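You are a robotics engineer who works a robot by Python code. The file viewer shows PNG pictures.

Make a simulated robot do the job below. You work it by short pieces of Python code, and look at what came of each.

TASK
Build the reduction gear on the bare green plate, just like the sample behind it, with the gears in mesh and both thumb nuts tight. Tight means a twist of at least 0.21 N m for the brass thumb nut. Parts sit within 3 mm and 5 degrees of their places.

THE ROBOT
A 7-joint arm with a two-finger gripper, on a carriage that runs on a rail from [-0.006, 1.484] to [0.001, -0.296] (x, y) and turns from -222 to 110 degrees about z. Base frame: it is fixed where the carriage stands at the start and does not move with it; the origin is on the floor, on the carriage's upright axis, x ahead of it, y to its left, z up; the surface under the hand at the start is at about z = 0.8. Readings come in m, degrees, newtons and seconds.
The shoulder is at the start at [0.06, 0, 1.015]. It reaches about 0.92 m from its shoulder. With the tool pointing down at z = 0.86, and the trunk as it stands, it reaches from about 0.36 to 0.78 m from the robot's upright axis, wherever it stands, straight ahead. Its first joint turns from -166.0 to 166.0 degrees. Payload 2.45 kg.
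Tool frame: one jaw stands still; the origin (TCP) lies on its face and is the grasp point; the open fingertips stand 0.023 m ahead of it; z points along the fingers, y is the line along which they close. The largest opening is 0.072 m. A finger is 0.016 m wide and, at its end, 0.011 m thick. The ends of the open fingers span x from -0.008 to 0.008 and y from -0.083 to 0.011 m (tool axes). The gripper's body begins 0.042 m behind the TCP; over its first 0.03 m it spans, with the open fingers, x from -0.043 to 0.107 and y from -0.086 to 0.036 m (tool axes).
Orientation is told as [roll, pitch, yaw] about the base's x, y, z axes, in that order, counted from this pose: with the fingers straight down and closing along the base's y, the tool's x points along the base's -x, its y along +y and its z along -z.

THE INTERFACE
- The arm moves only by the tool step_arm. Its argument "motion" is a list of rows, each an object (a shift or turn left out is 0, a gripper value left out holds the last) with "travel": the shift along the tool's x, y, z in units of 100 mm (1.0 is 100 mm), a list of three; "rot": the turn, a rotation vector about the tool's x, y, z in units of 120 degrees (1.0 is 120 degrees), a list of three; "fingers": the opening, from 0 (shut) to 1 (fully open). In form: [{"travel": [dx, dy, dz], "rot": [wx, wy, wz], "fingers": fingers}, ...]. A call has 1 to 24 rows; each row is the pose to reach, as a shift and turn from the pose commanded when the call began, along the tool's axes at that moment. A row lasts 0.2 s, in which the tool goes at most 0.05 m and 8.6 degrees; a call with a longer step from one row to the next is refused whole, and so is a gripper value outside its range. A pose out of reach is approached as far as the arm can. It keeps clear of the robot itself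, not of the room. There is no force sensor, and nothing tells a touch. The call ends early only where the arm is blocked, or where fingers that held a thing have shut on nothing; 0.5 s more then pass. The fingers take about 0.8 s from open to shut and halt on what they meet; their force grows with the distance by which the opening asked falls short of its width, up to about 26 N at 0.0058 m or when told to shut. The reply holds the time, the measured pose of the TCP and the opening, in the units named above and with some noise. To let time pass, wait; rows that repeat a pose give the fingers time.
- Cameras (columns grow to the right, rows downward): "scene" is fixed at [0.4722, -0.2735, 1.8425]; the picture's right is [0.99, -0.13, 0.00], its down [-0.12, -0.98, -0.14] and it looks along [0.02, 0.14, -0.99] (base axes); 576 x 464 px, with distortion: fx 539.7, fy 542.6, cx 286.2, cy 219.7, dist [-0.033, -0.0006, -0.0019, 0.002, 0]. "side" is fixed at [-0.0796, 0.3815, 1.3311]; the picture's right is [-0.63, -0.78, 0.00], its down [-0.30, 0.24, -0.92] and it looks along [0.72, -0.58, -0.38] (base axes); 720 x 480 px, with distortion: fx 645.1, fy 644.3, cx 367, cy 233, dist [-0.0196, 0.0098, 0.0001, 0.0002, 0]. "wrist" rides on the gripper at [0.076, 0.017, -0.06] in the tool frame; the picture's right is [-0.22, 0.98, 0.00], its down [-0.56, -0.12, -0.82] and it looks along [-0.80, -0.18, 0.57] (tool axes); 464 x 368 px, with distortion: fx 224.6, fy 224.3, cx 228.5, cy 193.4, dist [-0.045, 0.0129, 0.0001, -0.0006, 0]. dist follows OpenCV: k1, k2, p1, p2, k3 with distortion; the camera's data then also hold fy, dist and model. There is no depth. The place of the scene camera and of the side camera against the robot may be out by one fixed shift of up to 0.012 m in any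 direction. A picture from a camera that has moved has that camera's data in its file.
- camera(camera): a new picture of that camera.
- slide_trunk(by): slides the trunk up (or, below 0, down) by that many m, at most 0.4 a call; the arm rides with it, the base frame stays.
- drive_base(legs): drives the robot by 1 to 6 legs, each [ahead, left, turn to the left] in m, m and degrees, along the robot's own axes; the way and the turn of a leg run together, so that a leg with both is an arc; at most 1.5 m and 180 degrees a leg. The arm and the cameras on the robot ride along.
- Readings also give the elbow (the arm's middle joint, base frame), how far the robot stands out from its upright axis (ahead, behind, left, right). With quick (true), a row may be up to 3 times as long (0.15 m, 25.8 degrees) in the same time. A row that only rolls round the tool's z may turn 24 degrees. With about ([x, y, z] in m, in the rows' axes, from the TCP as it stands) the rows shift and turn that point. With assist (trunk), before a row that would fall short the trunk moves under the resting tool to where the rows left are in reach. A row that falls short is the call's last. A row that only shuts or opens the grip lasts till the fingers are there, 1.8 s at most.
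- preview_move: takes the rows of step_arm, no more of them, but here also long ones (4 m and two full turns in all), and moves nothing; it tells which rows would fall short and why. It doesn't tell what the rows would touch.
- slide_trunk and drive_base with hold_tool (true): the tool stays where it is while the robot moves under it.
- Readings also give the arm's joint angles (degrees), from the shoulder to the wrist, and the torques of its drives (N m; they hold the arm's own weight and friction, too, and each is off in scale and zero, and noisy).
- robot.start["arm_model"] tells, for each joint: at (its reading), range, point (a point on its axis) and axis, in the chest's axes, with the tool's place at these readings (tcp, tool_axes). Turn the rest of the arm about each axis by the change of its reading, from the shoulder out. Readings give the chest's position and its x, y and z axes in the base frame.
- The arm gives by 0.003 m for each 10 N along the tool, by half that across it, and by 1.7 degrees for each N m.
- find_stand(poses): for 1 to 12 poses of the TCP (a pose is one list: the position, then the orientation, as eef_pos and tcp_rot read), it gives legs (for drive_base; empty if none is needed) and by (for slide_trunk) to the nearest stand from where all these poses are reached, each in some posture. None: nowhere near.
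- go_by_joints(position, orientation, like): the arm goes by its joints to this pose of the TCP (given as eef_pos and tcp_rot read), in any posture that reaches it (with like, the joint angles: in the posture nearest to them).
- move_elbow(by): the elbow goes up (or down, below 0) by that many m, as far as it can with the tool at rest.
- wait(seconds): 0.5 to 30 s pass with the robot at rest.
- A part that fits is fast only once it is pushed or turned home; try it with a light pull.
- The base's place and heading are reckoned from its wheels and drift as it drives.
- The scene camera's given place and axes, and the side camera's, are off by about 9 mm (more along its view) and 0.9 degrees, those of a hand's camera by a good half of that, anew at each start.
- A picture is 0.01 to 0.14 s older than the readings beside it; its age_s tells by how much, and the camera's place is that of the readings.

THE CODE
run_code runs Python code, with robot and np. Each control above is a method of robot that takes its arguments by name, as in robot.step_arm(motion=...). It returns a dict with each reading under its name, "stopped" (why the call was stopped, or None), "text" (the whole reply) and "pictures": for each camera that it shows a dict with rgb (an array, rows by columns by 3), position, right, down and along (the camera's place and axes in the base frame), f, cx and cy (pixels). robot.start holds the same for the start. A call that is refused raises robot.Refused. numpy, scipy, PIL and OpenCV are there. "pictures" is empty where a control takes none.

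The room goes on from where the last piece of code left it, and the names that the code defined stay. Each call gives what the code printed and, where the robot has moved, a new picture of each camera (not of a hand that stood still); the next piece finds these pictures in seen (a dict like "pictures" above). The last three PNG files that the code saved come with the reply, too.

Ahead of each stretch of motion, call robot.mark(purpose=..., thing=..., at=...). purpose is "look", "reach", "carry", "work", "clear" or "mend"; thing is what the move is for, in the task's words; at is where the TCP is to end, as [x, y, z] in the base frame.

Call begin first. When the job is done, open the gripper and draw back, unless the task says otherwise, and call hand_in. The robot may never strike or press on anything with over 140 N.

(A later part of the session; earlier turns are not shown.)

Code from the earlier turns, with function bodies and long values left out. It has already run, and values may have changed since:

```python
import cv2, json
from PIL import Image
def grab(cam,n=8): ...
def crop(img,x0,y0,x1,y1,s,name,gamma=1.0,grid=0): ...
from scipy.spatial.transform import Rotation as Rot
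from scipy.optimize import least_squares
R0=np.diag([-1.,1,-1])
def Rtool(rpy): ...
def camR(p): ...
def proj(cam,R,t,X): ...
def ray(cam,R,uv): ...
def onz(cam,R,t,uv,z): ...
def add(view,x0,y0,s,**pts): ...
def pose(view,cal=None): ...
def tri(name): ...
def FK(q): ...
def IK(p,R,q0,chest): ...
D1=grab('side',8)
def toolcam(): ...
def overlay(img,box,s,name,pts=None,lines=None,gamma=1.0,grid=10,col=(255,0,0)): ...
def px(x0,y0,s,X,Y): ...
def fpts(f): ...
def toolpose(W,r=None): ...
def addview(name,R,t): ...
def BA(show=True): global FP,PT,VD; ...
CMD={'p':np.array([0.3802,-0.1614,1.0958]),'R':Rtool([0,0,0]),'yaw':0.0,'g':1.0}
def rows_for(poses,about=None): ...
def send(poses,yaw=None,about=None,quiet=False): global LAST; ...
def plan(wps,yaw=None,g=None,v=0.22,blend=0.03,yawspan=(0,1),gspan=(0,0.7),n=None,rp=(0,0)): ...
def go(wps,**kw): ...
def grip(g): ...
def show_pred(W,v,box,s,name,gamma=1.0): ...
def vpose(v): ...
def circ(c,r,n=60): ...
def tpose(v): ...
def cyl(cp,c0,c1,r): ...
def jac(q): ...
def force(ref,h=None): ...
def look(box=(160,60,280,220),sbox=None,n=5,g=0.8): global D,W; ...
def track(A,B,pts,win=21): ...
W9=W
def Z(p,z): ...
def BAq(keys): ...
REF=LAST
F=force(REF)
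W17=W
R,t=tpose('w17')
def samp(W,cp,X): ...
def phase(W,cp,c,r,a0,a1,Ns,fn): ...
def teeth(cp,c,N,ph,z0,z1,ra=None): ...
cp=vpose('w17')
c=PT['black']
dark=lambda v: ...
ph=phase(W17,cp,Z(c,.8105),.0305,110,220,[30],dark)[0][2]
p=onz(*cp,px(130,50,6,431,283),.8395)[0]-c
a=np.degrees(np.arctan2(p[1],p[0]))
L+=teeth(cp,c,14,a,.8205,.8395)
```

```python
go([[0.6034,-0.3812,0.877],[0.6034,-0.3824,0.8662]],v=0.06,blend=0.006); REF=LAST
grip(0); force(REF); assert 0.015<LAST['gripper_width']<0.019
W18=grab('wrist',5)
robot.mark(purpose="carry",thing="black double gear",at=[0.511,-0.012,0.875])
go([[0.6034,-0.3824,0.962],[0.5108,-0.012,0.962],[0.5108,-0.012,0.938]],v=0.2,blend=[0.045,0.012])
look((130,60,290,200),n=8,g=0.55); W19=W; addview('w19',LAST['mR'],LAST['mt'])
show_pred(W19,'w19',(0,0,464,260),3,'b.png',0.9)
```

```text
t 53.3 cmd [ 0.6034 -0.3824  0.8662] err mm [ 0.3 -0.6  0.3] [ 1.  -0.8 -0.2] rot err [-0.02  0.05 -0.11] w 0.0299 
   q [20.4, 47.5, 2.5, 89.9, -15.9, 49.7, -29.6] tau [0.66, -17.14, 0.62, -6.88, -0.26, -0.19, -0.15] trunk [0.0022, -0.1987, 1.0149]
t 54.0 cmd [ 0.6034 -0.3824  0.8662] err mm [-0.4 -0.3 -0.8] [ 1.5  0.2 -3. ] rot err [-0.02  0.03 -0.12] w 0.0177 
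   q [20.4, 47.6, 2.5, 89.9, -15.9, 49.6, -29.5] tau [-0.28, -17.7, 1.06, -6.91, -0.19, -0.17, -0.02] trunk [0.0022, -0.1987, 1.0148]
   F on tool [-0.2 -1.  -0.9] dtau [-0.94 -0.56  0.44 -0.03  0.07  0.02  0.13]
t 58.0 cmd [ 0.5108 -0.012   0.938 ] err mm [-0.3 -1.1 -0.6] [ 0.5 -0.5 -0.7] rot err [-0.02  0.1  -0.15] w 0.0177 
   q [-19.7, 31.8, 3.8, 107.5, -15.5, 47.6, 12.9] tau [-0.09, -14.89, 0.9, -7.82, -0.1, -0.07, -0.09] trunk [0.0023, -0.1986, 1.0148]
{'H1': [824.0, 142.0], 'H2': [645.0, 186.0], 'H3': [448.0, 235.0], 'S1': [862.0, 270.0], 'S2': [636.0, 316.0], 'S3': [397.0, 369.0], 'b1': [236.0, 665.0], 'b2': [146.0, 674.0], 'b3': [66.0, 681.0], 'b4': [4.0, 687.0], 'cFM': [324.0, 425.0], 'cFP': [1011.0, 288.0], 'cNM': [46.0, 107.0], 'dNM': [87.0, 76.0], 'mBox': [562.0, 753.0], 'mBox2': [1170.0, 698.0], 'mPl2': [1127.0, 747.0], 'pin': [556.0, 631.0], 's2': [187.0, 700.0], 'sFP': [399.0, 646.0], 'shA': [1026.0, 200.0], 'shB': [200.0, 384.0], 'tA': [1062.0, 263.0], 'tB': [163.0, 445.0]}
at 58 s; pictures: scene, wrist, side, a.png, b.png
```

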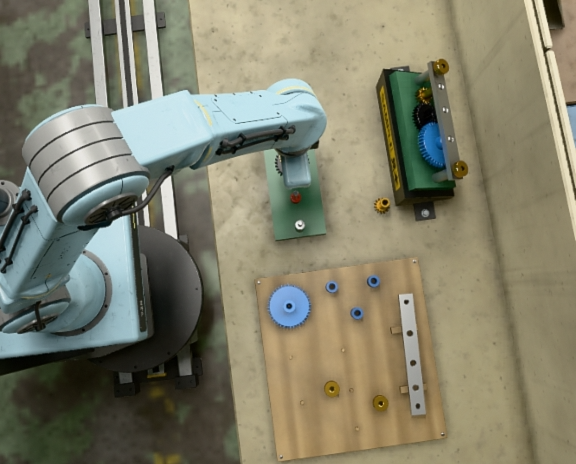

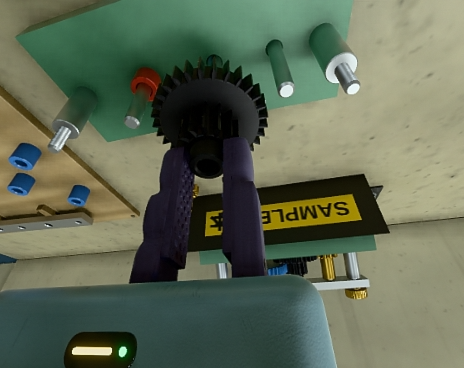

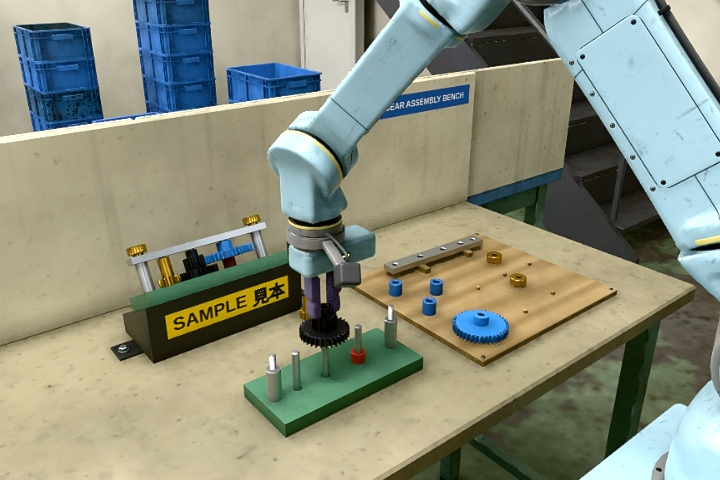

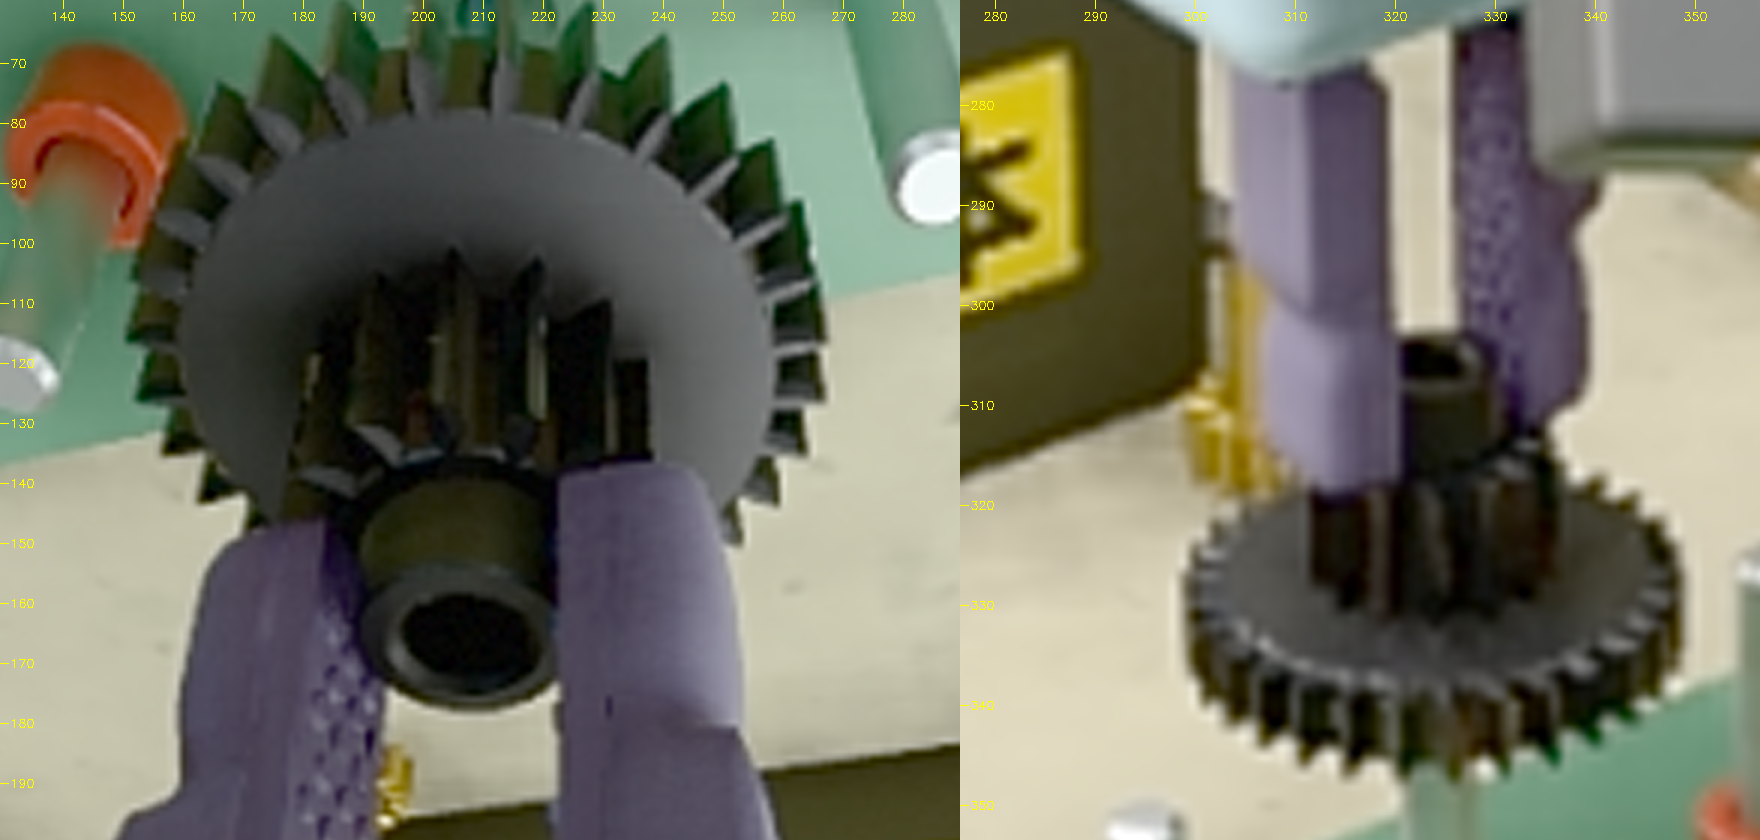

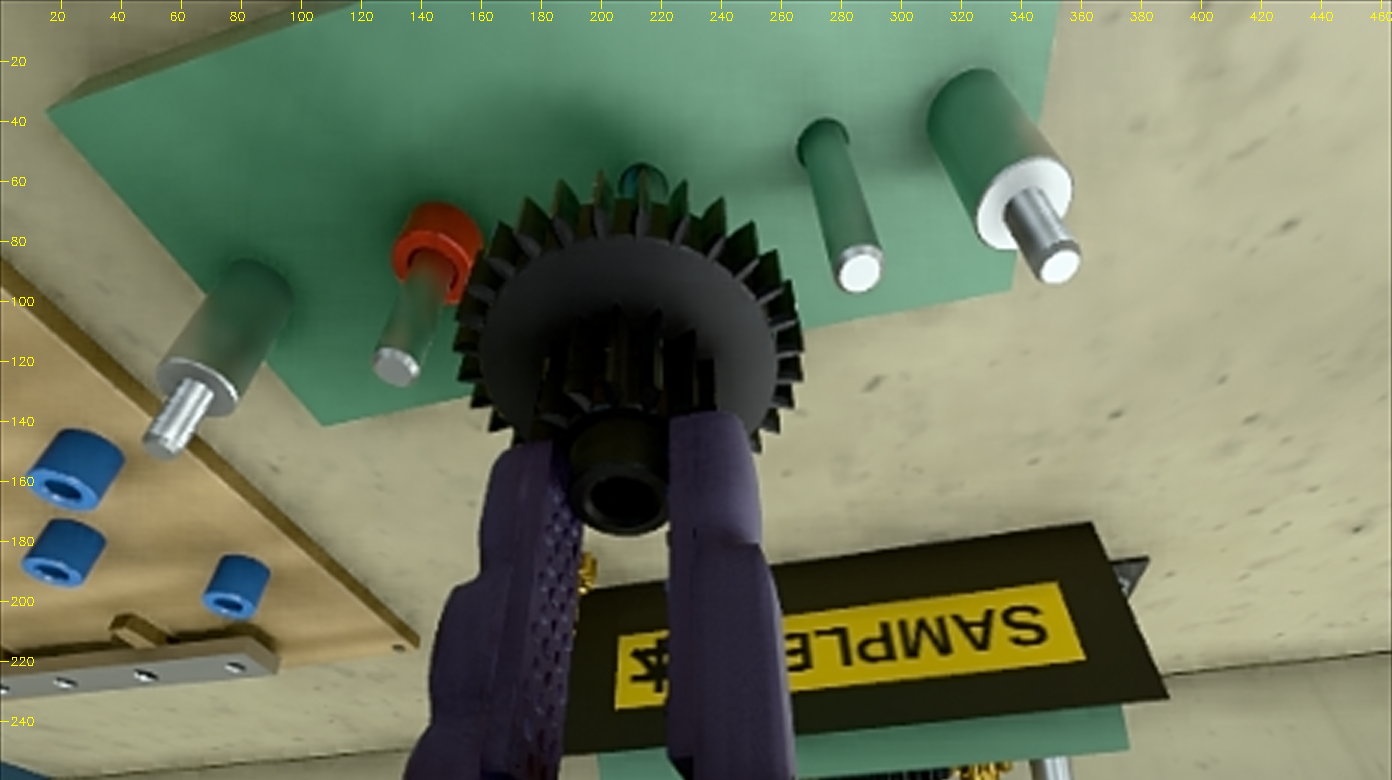

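```python
add('w19',0,0,3,cFM=(324,427),cNM=(46,111),cFP=(1011,289),shB=(198,387),tB=(162,447),b1=(235,667),b2=(146,675),b3=(66,683),S1=(859,272),shA=(1025,203),tA=(1060,266),sFP=(398,648))
BAq(['S1','S2','S3'])
def edgepts(W,uv,nrm,k=2.5,thr=4):
    s=np.arange(-k-1,k+1.01,0.25); Pp=(uv[:,None,:]+nrm[:,None,:]*s[None,:,None]).astype(np.float32)
    I=cv2.remap(cv2.GaussianBlur(W['rgb'].astype(np.float32),(0,0),0.5),Pp[...,0],Pp[...,1],cv2.INTER_CUBIC)
    G=np.linalg.norm(I[:,4:]-I[:,:-4],axis=2); ss=s[2:-2]; j=G[:,1:-1].argmax(1)+1; i=np.arange(len(uv))
    a,b,c=G[i,j-1],G[i,j],G[i,j+1]; off=ss[j]+0.25*np.clip(0.5*(a-c)/(a-2*b+c-1e-9),-1,1)
    ok=(b>thr)&(b>=a)&(b>=c)&(uv[:,0]>2)&(uv[:,1]>2)&(uv[:,0]<W['rgb'].shape[1]-3)
    return uv+nrm*off[:,None],ok
def fitcirc(W,cp,c,r,arcs=((0,360),),free='xy',k=2.5):
    a=np.radians(np.concatenate([np.arange(p,q,3.) for p,q in arcs])); v=np.r_[c,r]; ii=['xyzr'.index(ch) for ch in free]
    f=lambda v,a:proj(*cp,v[:3]+np.c_[v[3]*np.cos(a),v[3]*np.sin(a),0*a])
    for it in range(3):
        uv=f(v,a); tg=f(v,a+1e-3)-uv; n=np.c_[tg[:,1],-tg[:,0]]; n/=np.linalg.norm(n,axis=1)[:,None]
        e,ok=edgepts(W,uv,n,k if it==0 else 1.2)
        def res(x):
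            w=v.copy(); w[ii]=x; return ((f(w,a)-e)*n).sum(1)[ok]
        s=least_squares(res,v[ii],loss='cauchy',f_scale=0.25,x_scale=1e-3); v[ii]=s.x
    print('  circle',v.round(5).tolist(),'n',ok.sum(),'/',len(a),'med',np.median(np.abs(s.fun)).round(2)); return v
cp=vpose('w17'); c=PT['black']
v1=fitcirc(W17,cp,Z(c,.8205),.0272,((70,260),),'xyr')
R,t=tpose('w19'); tc=toolcam()
top=onz(*tc,px(130,60,6,470,640),0.015)[0]; print('hub top',top)
v2=fitcirc(W19,tc,[0,-.009,.045],v1[3],((-75,100),),'xyz'); v3=fitcirc(W19,tc,[0,-.009,.045],v1[3],((-75,100),),'xy')
print('move',PT['S2']-(t+R@Z(v3,.056)),'to hole',PT['H2']-(t+R@Z(v3,.056)))
sp=pose('side'); cw=t+R@v3[:3]
overlay(D['rgb'],(295,298,355,380),13,'a.png',lines=[proj(*sp,circ(cw,v1[3]))]+cyl(sp,PT['S2'],PT['H2'],.005)+teeth(sp,cw,30,5.8,cw[2]-.011,cw[2]),gamma=.55,col=(255,255,0))
```

```text
scene rms 0.19 {'mBox': [-0.2, -0.6]} 
w0 rms 0.28 {'cFM': [-0.6, 0.1], 'tB': [-0.3, 0.9]} [ 0.0002  0.      0.001  -0.0006  0.     -0.0001]
w1 rms 0.21 {'p2': [-0.1, 0.6]} [ 0.0001  0.0002 -0.0002 -0.0004  0.0006 -0.0002]
w19 rms 0.16 {} [-0.0002  0.0002 -0.0004  0.0004  0.0007 -0.0004]
{'scene': array([ 0.0019, -0.0109, -0.0136,  0.003 , -0.0055,  0.0051]), 'wrist': array([ 0.0011, -0.0035,  0.0014, -0.0107, -0.0012,  0.0064]), 'side': array([-0.0046,  0.0042,  0.0087, -0.0105,  0.0021, -0.0044])} [0.0003 0.0004 0.0008 0.0011 0.0009 0.0008]
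S1 [0.5108 0.0225 0.8736] [0.0007 0.0005 0.0008]
S2 [ 0.5106 -0.022   0.8742] [0.0008 0.0005 0.0009]
S3 [ 0.5111 -0.0759  0.8739] [0.0007 0.0005 0.0009]

  circle [0.60317, -0.39297, 0.8205, 0.02723] n 58 / 64 med 0.29
hub top [-0.0004 -0.0091  0.015 ]
  circle [-7e-05, -0.00939, 0.04438, 0.02723] n 57 / 59 med 0.24
  circle [-0.00034, -0.00958, 0.045, 0.02723] n 56 / 59 med 0.27
move [-0.0002  0.0001 -0.0068] to hole [ 0.0001  0.0002 -0.0624]
at 58 s; pictures: a.png
```

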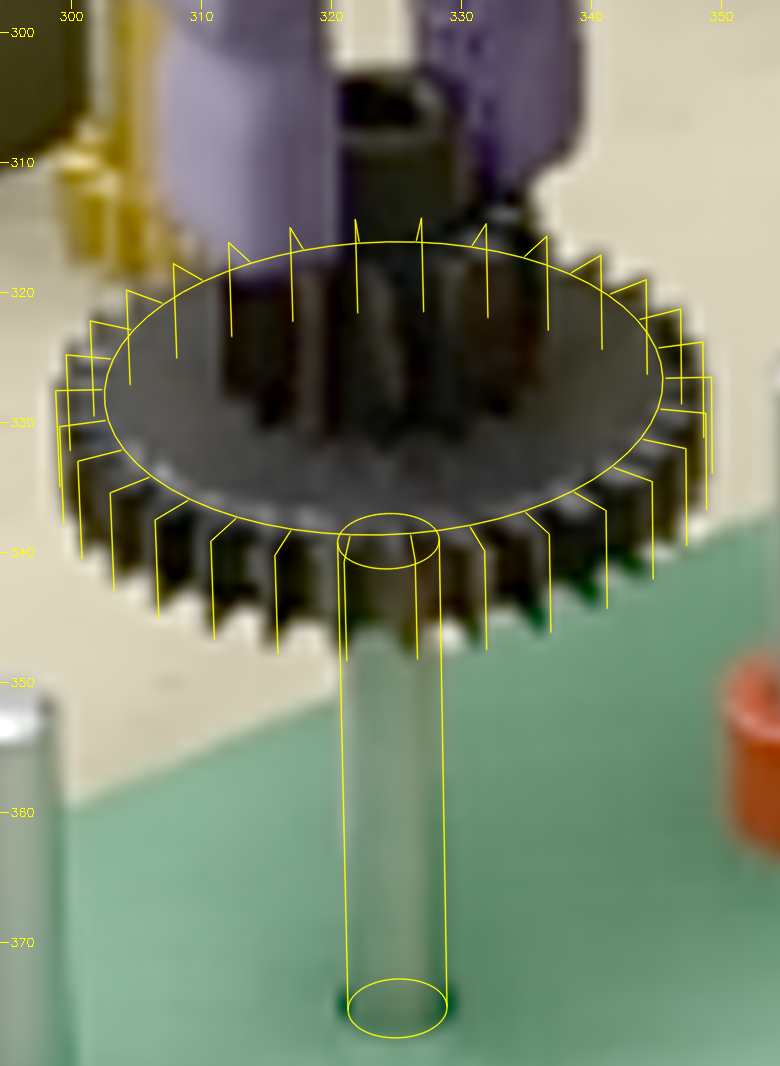

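```python
REF=LAST
go([[0.5107,-0.0119,0.924]],v=0.035); F=force(REF)
if F[2]<3.5:
    go([[0.5108,-0.0118,0.8748]],v=0.06); force(REF)
look((130,60,290,220),g=0.55); W20=W; addview('w20',LAST['mR'],LAST['mt'])
# pinion geometry and the gripper's real outline
cp=vpose('w9'); c=PT['pin']
p=onz(*cp,px(330,50,4,361,55),.7997)[0]-c; a=np.degrees(np.arctan2(p[1],p[0])); print(a,a%(360/14),np.hypot(*p[:2]))
overlay(W9['rgb'],(380,55,464,135),10,'b.png',lines=cyl(cp,c,Z(c,.8107),.009)+teeth(cp,c,14,a,.7997,.8107))
R,t=tpose('w1'); sp=pose('side')
box=lambda x0,x1,y0,y1,z:proj(*sp,t+np.array([[x0,y0,z],[x1,y0,z],[x1,y1,z],[x0,y1,z],[x0,y0,z]])@R.T)
overlay(D1['rgb'],(440,70,580,210),7,'c.png',lines=[box(-.043,.107,-.086,.036,-.042),box(-.022,.022,-.086,.036,-.042)])
```

```text
t 59.2 cmd [ 0.5107 -0.0119  0.924 ] err mm [ 0.9 -0.9  1.1] [-0.4 -0.8 -1.1] rot err [-0.    0.06 -0.11] w 0.0177 
   q [-19.7, 33.1, 3.7, 108.1, -15.0, 45.2, 13.7] tau [0.12, -14.93, 1.07, -7.2, -0.04, 0.08, -0.08] trunk [0.0023, -0.1986, 1.0148]
   F on tool [ 1.1  0.3 -0.1] dtau [ 0.21 -0.04  0.17  0.62  0.06  0.15  0.01]
t 60.7 cmd [ 0.5108 -0.0118  0.8748] err mm [-0.3 -0.4  1.9] [ 0.5 -0.8 -0.5] rot err [ 0.06  0.09 -0.09] w 0.0177 
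   q [-19.1, 38.3, 4.8, 109.4, -15.1, 37.8, 17.7] tau [0.47, -14.36, 1.27, -6.46, -0.07, -0.22, -0.13] trunk [0.0021, -0.1987, 1.0153]
   F on tool [0.3 0.1 2. ] dtau [ 0.56  0.53  0.37  1.36  0.03 -0.15 -0.04]
-176.43167880374486 3.568321196255148 0.015607873667606284
at 61 s; pictures: scene, wrist, side, a.png, b.png, c.png
```

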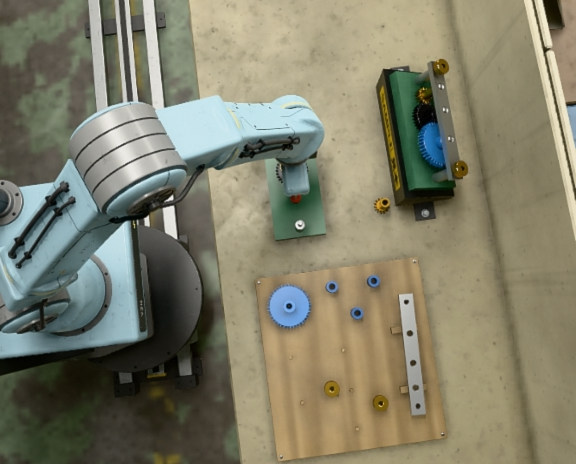

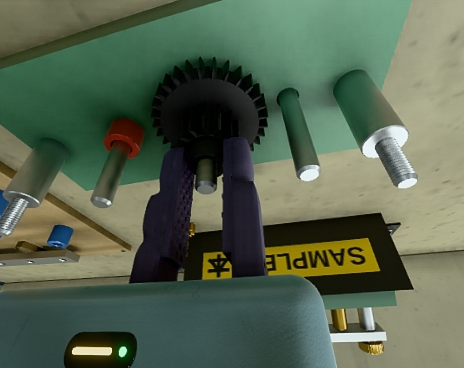

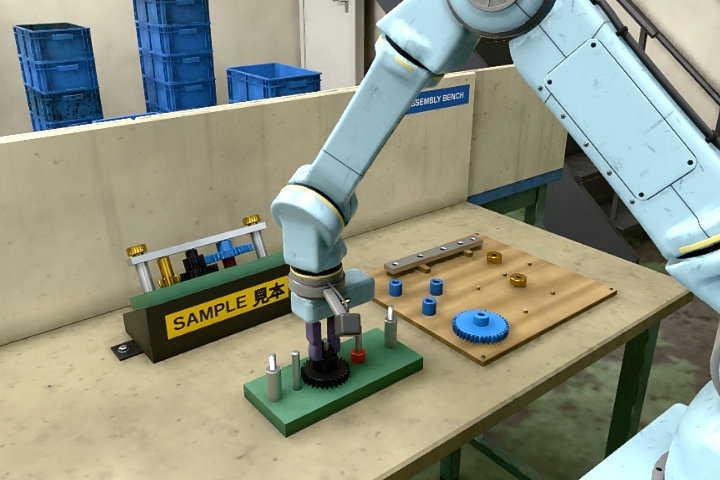

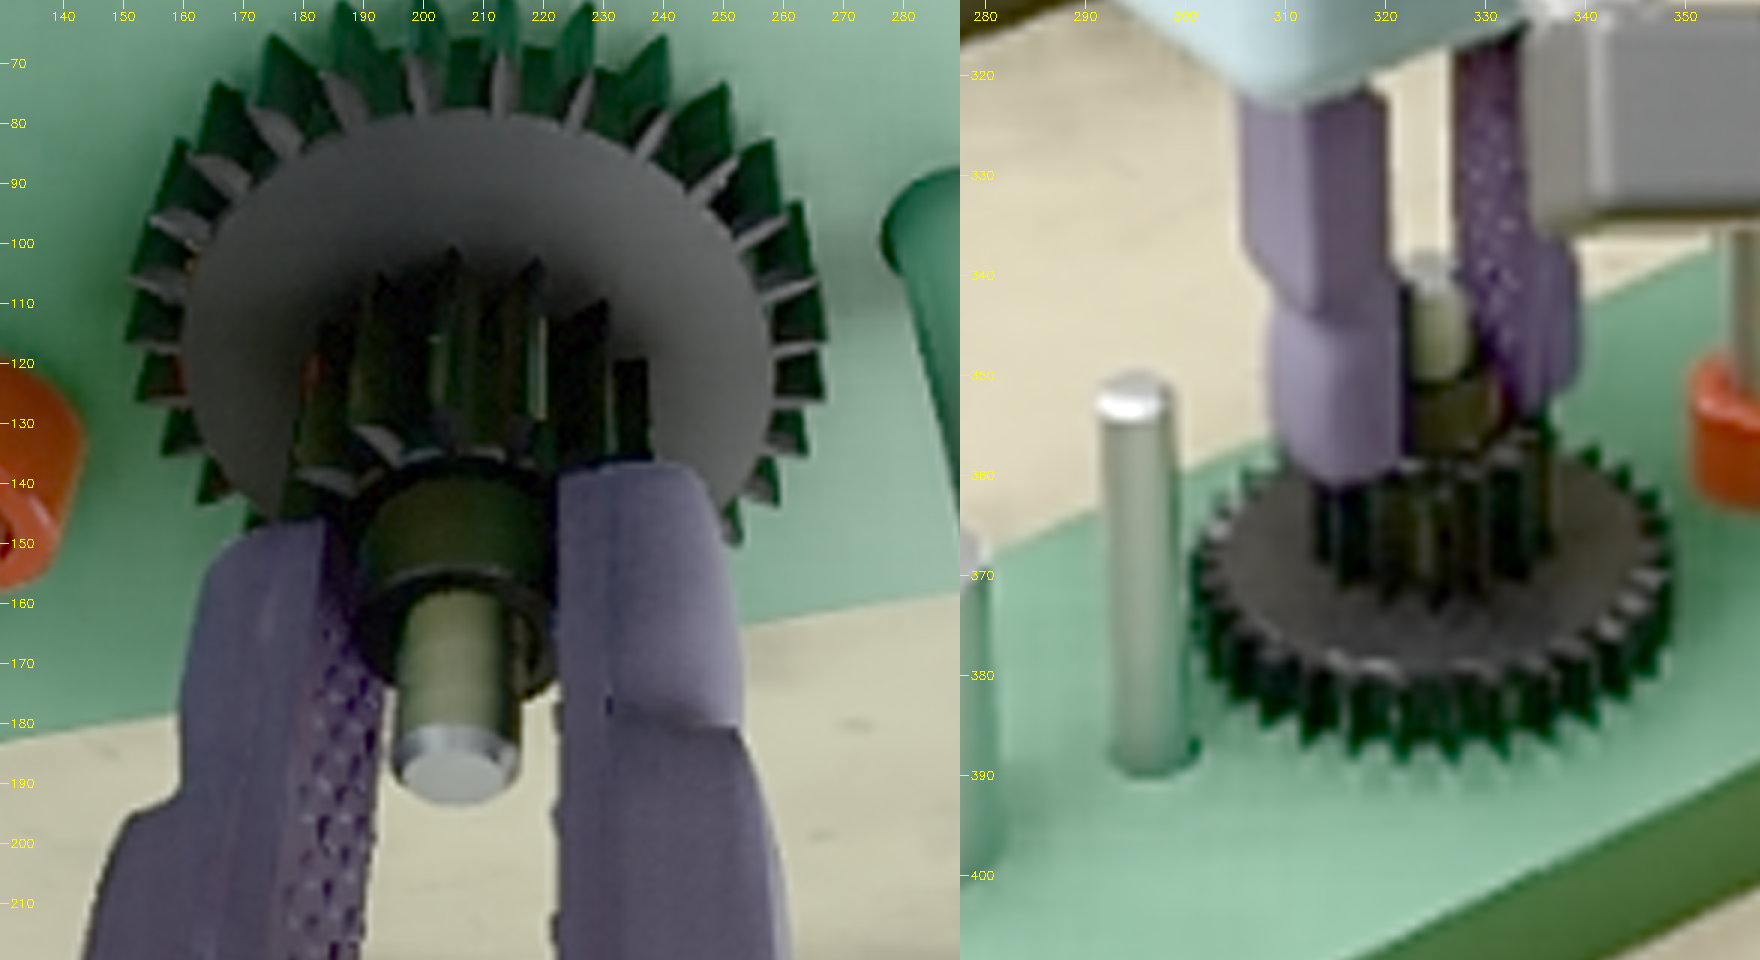

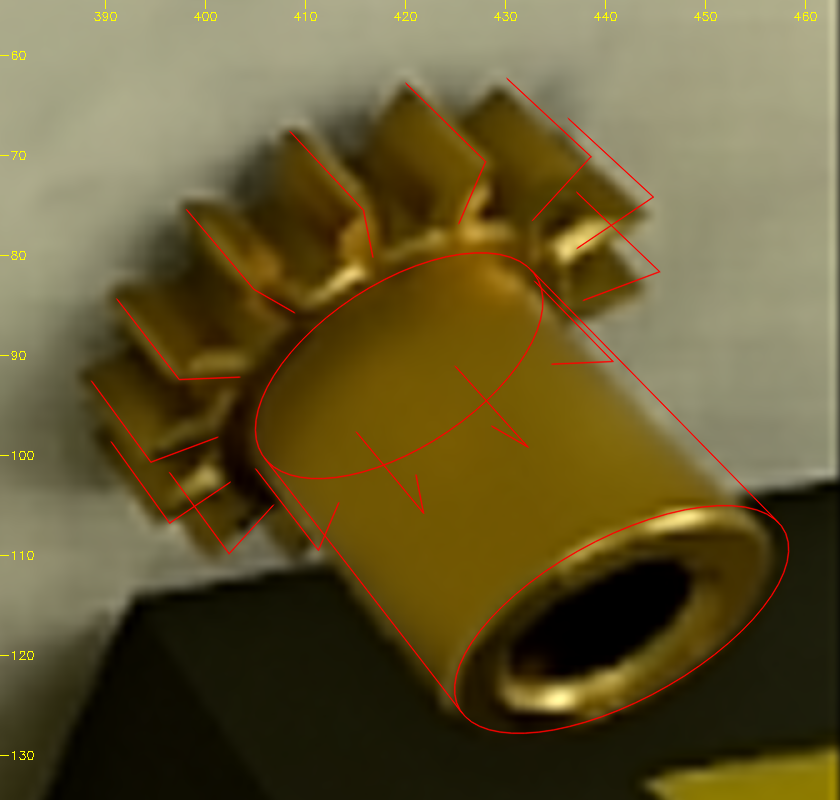

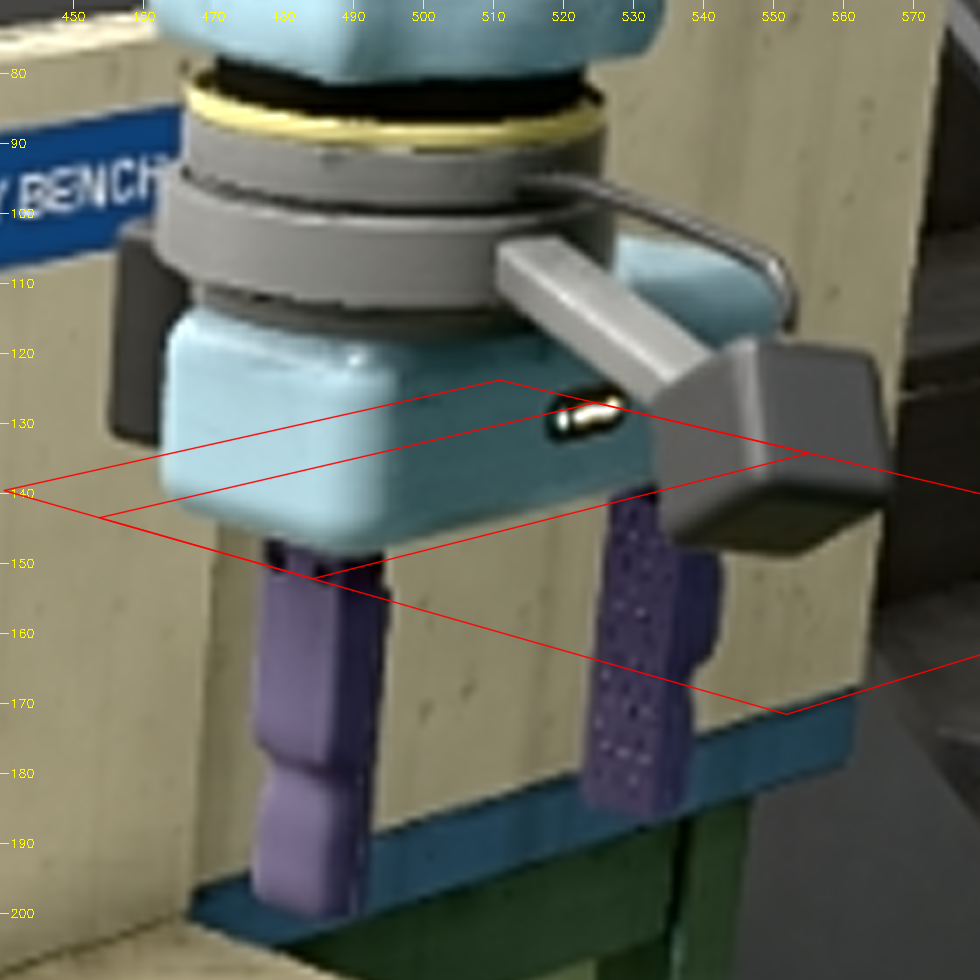

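```python
robot.mark(purpose="clear",thing="black double gear",at=[0.511,-0.010,0.93])
send([(np.array([0.5108,-0.0113,0.8755]),CMD['R'],0.40)])
def tcp_for(c,yaw,off,z):
    p=np.array([c[0],c[1],0])+Rtool([0,0,yaw])@np.array([0,off,0])+[0,0.0008,0]; p[2]=z; return p
h=tcp_for(PT['pin'],-35,0.012,0.882)
robot.mark(purpose="reach",thing="brass pinion",at=tcp_for(PT['pin'],-35,0.009,0.852).tolist())
go([[0.5108,-0.0097,0.881],[0.5108,-0.0097,0.945],Z(h,0.945),h],v=0.2,blend=[0.003,0.025,0.03],yaw=-35,yawspan=(0.15,0.75))
look((130,50,290,190),n=8,g=0.7); W21=W; addview('w21',LAST['mR'],LAST['mt']); D21=D
show_pred(W21,'w21',(0,0,464,300),3,'b.png',0.7)
```

```text
t 61.3 cmd [ 0.5108 -0.0113  0.8755] err mm [-0.1 -1.   1.3] [ 0.7 -1.3 -1.1] rot err [ 0.05  0.07 -0.11] w 0.0283 
   q [-19.1, 38.2, 4.7, 109.4, -15.1, 37.8, 17.7] tau [0.35, -13.93, 1.33, -5.36, -0.09, -0.09, -0.12] trunk [0.0021, -0.1987, 1.0152]
t 64.0 cmd [ 0.6851 -0.0995  0.882 ] err mm [-1.6 -1.   0.4] [-1.1  0.3  1. ] rot err [-0.07 -0.11  0.3 ] w 0.0283 
   q [-11.3, 53.2, -4.1, 73.5, -12.9, 62.4, 24.4] tau [-0.04, -18.98, -0.25, -7.56, -0.04, 0.05, -0.02] trunk [0.0021, -0.1987, 1.0152]
{'b1': [341.0, 687.0], 'b2': [287.0, 728.0], 'b3': [248.0, 758.0], 'b4': [221.0, 778.0], 'b5': [204.0, 792.0], 'black': [6.0, 747.0], 'mBox': [723.0, 675.0], 'mPl': [860.0, 754.0], 'nut2': [65.0, 746.0], 'pin': [620.0, 394.0], 's2': [134.0, 744.0], 'sFM': [266.0, 795.0], 'sFP': [521.0, 597.0]}
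at 64 s; pictures: scene, wrist, side, a.png, b.png
```

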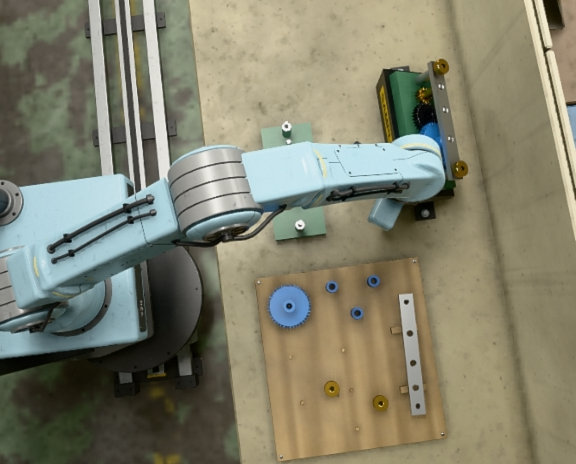

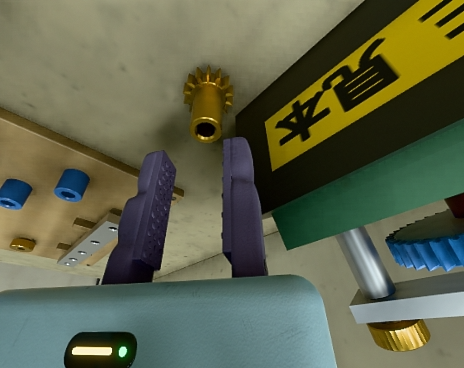

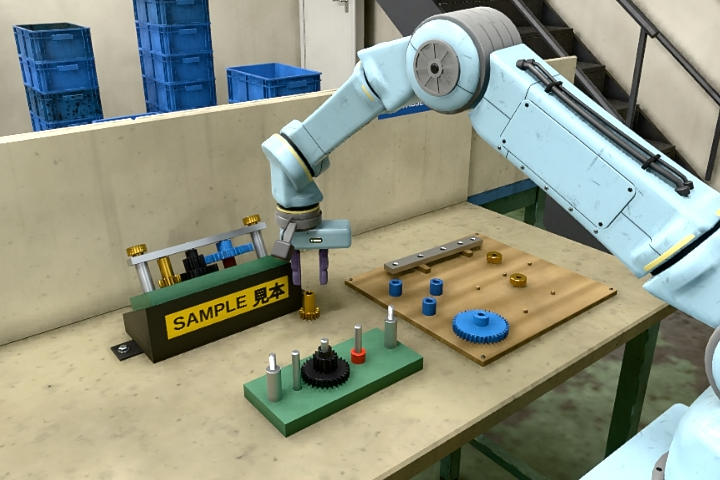

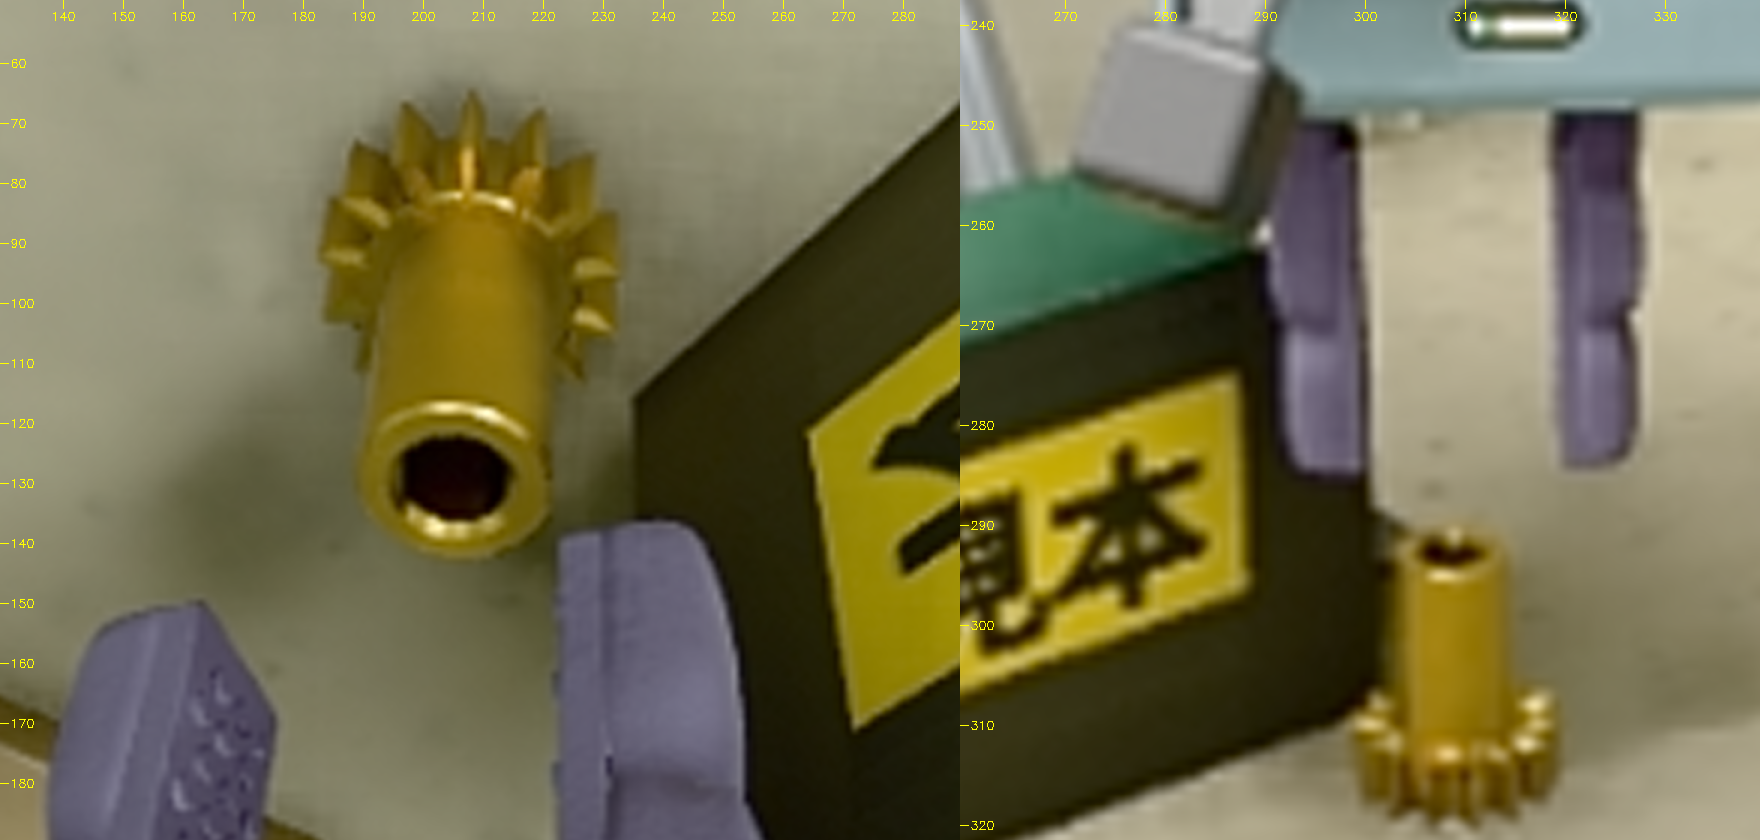

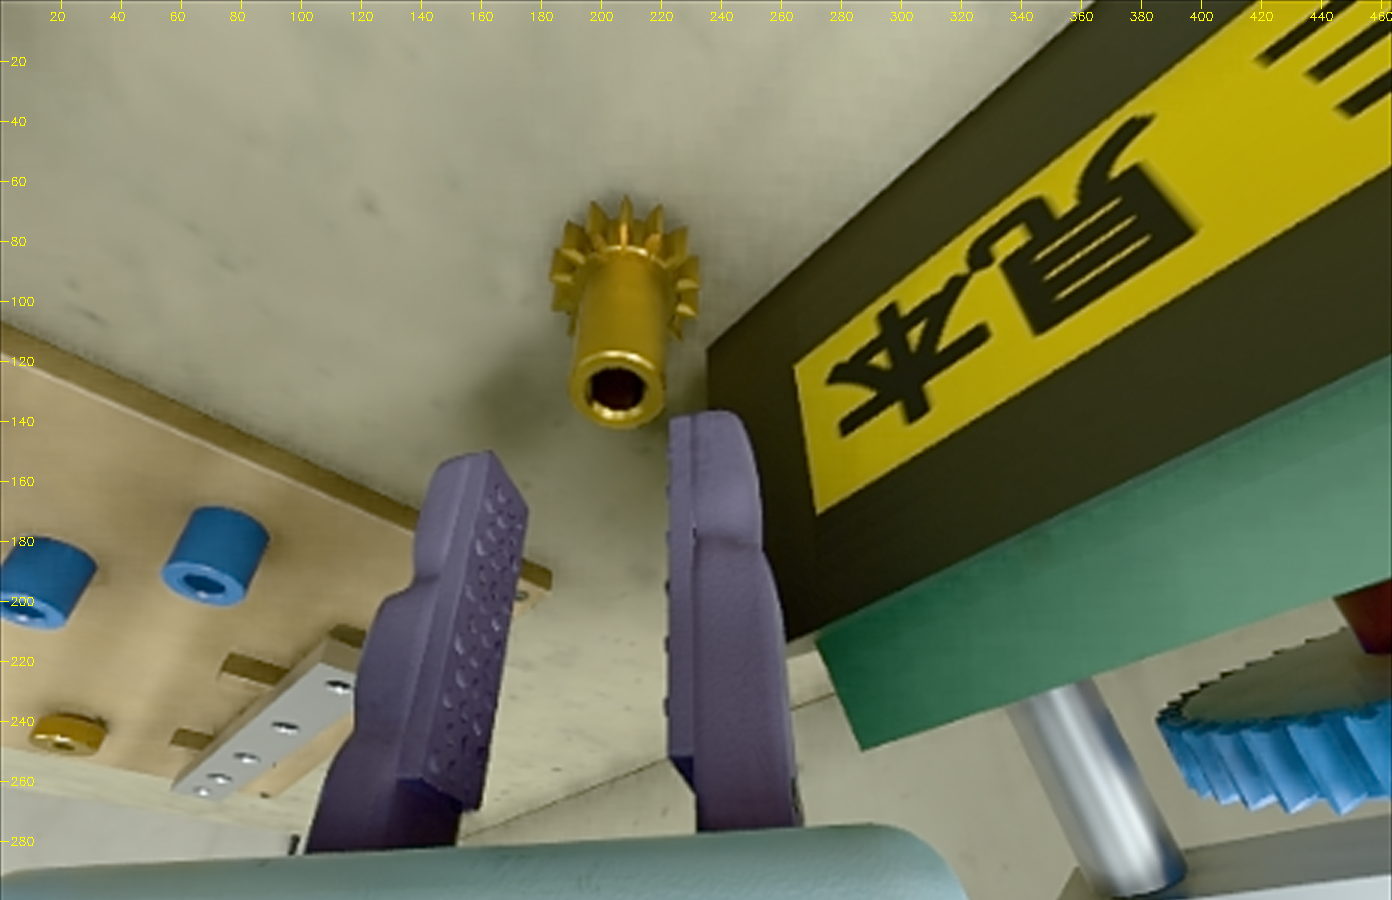

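```python
add('w21',0,0,3,b1=(339,686),b2=(285,727),b3=(246,757.5),b4=(220,778.5),b5=(203,792),mPl=(862,751),sFM=(264,795),sFP=(521,596)); add('w21',130,50,6,pin=(456,482))
BAq(['pin','mPl','mBox','S1','H1'])
R,t=tpose('w21'); print('pin in tool',R.T@(PT['pin']-t),'t-cmd',t-CMD['p'], 'yaw',Rot.from_matrix(R@R0.T).as_euler('xyz',True))
cp=vpose('w21'); c=PT['pin']
tips=[px(130,50,6,*u) for u in((356,141),(402,101),(473,89),(544,108),(594,154))]
p=onz(*cp,tips,.8007)-c; a=np.degrees(np.arctan2(p[:,1],p[:,0])); print(a%(360/14),np.hypot(p[:,0],p[:,1])); PHP=np.mean(a%(360/14))
A=overlay(W21['rgb'],(175,55,245,150),10,None,lines=cyl(cp,c,Z(c,.8107),.009)+teeth(cp,c,14,PHP,.8007,.810))
tc=toolcam(); print('black in hand',phase(W20,tc,Z(v3,.0545),.0305,-50,70,[30],dark))
tips=[px(130,60,6,*u) for u in((178,140),(217,82),(271,35),(669,36),(727,82),(775,139))]
p=onz(*tc,tips,.055)-v3[:3]; p=p@LAST['cR'].T@Rtool([0,0,-35])@R0.T; print(np.degrees(np.arctan2(p[:,1],p[:,0]))%12,np.hypot(p[:,0],p[:,1]))
sp=pose('side'); print('side',phase(D21,sp,Z(PT['H2'],.8196),.0305,100,200,[30],dark))
B=overlay(D21['rgb'],(290,333,355,396),15,None,lines=teeth(sp,PT['H2'],30,5.8,.8196,.829),gamma=.55)
Image.fromarray(np.hstack([A[:945],B])).save('a.png')
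```

```text
scene rms 0.19 {'mBox': [-0.2, -0.6]} 
w0 rms 0.28 {'cFM': [-0.6, 0.1], 'tB': [-0.3, 0.9]} [ 0.0002 -0.      0.0011 -0.0006  0.     -0.0002]
w1 rms 0.21 {'p2': [-0.1, 0.6]} [ 0.0001  0.0002 -0.0002 -0.0004  0.0006 -0.0003]
w21 rms 0.13 {} [ 0.0004 -0.0003  0.0001  0.0004 -0.0002  0.0005]
{'scene': array([ 0.0021, -0.0108, -0.0136,  0.0031, -0.0059,  0.0049]), 'wrist': array([ 0.0011, -0.0034,  0.0013, -0.0103, -0.0009,  0.0062]), 'side': array([-0.0044,  0.0039,  0.0085, -0.0108,  0.0019, -0.0047])} [0.0002 0.0004 0.0007 0.001  0.0009 0.0008]
H1 [0.5104 0.0225 0.8187] [0.0005 0.0004 0.0007]
S1 [0.5106 0.0226 0.8738] [0.0005 0.0004 0.0007]
mBox [ 0.7061 -0.1137  0.8873] [0.0006 0.0005 0.0007]
mPl [ 0.7253 -0.1008  0.9002] [0.0005 0.0005 0.0007]
pin [ 0.6779 -0.11    0.8408] [0.0005 0.0004 0.0006]

pin in tool [-0.0003 -0.0117  0.0419] t-cmd [-0.001  -0.0007  0.0007] yaw [  0.029   -0.1317 -34.6734]
[24.9201  1.4412  1.1355  0.8361  1.6923] [0.0159 0.0163 0.0161 0.0162 0.016 ]
black in hand [(30, 22.1, 6.86)]
[3.3668 3.3123 3.8051 4.4316 5.4477 5.64  ] [0.0317 0.032  0.0321 0.0326 0.0325 0.0325]
side [(30, 31.5, 5.17)]
at 64 s; pictures: a.png
```

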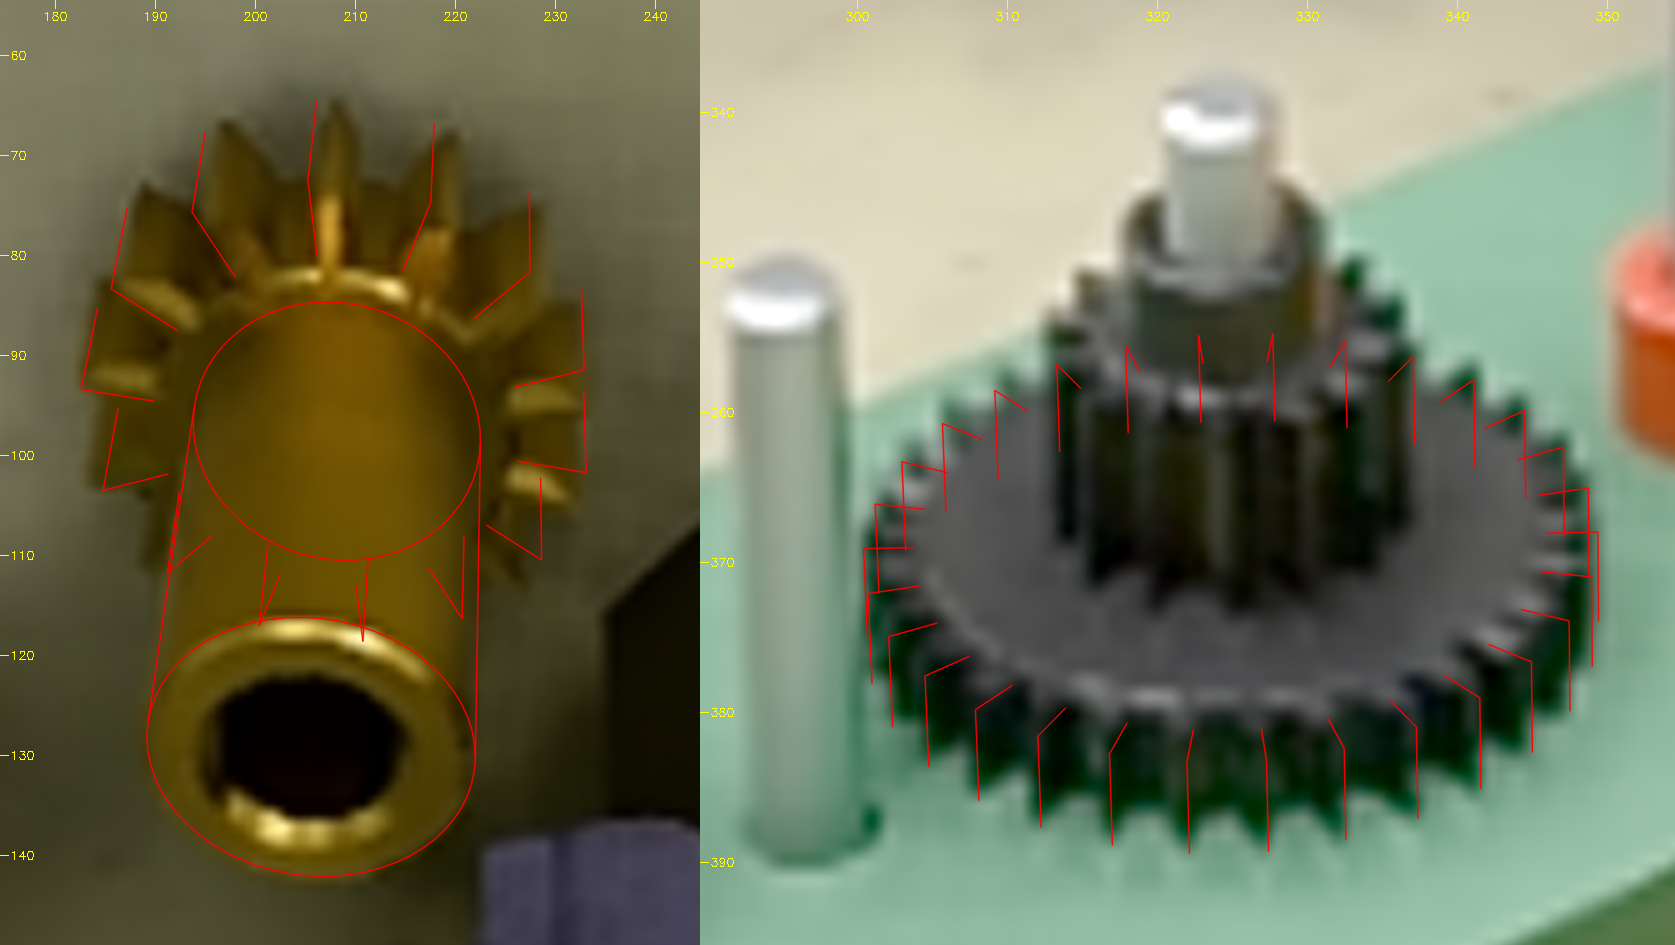

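```python
p0=CMD['p'].copy(); Rc=CMD['R']
go([p0+Rc@[-0.0003,-0.0012,0.017],p0+Rc@[-0.0003,-0.0025,0.0304]],v=0.06,blend=0.006); REF=LAST
grip(0); force(REF); assert 0.015<LAST['gripper_width']<0.019
h=tcp_for(PT['S1'],-57.7,0.0092,0.936)
robot.mark(purpose="carry",thing="brass pinion",at=Z(h,0.871).tolist())
go([Z(CMD['p'],0.962),Z(h,0.962),h],v=0.2,blend=[0.04,0.013],yaw=-57.7,yawspan=(0.3,0.85))
look((130,50,290,190),n=8,g=0.6); W22=W; addview('w22',LAST['mR'],LAST['mt']); D22=D
show_pred(W22,'w22',(0,0,464,300),3,'b.png',0.8)
```

```text
t 65.2 cmd [ 0.6839 -0.1017  0.8516] err mm [ 0.9 -0.4  0.4] [-0.6 -0.4 -1.7] rot err [-0.05 -0.09  0.21] w 0.0283 
   q [-11.0, 55.8, -3.9, 74.2, -11.6, 58.4, 25.3] tau [0.24, -18.57, -0.36, -7.97, -0.18, 0.16, -0.18] trunk [0.0022, -0.1987, 1.0152]
t 65.9 cmd [ 0.6839 -0.1017  0.8516] err mm [ 0.9 -0.6  0.5] [-0.6 -0.6 -1.7] rot err [-0.12 -0.05  0.2 ] w 0.0168 
   q [-11.0, 55.8, -3.9, 74.2, -11.6, 58.5, 25.3] tau [-0.16, -18.73, -0.06, -7.9, -0.08, 0.12, -0.11] trunk [0.0022, -0.1987, 1.0152]
   F on tool [-0.1 -0.7 -0. ] dtau [-0.4  -0.16  0.3   0.07  0.1  -0.04  0.07]
t 68.6 cmd [0.5183 0.0283 0.936 ] err mm [-0.1 -1.6 -0.4] [ 0.4 -1.7  0.1] rot err [0.16 0.07 0.1 ] w 0.0168 
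   q [-33.9, 34.8, -10.8, 102.6, -4.2, 50.7, 62.7] tau [0.45, -14.95, -0.5, -7.02, 0.07, 0.09, -0.12] trunk [0.0022, -0.1987, 1.0152]
{'H1': [644.0, 187.0], 'H2': [602.0, 332.0], 'H3': [566.0, 456.0], 'S1': [636.0, 318.0], 'S2': [585.0, 468.0], 'S3': [549.0, 582.0], 'b1': [761.0, 752.0], 'b2': [725.0, 778.0], 'b3': [697.0, 798.0], 'b4': [677.0, 812.0], 'b5': [663.0, 822.0], 'black': [601.0, 808.0], 'blue': [424.0, 706.0], 'cFM': [641.0, 591.0], 'cFP': [936.0, 42.0], 'cNM': [416.0, 548.0], 'dNM': [426.0, 514.0], 'mBox': [985.0, 739.0], 'mBr': [1184.0, 848.0], 'mPl': [1051.0, 763.0], 'nut1': [499.0, 781.0], 'nut2': [595.0, 805.0], 'p1': [556.0, 745.0], 'p2': [545.0, 776.0], 'p3': [424.0, 767.0], 'p4': [532.0, 800.0], 'pin': [915.0, 631.0], 'red': [412.0, 734.0], 's1': [574.0, 784.0], 's2': [714.0, 798.0], 's3': [620.0, 817.0], 'sFM': [684.0, 821.0], 'sFP': [855.0, 689.0], 'sNM': [361.0, 790.0], 'sNP': [331.0, 604.0], 'shA': [690.0, 119.0], 'shB': [526.0, 637.0], 'tA': [692.0, 178.0], 'tB': [519.0, 686.0]}
at 69 s; pictures: scene, wrist, side, a.png, b.png
```

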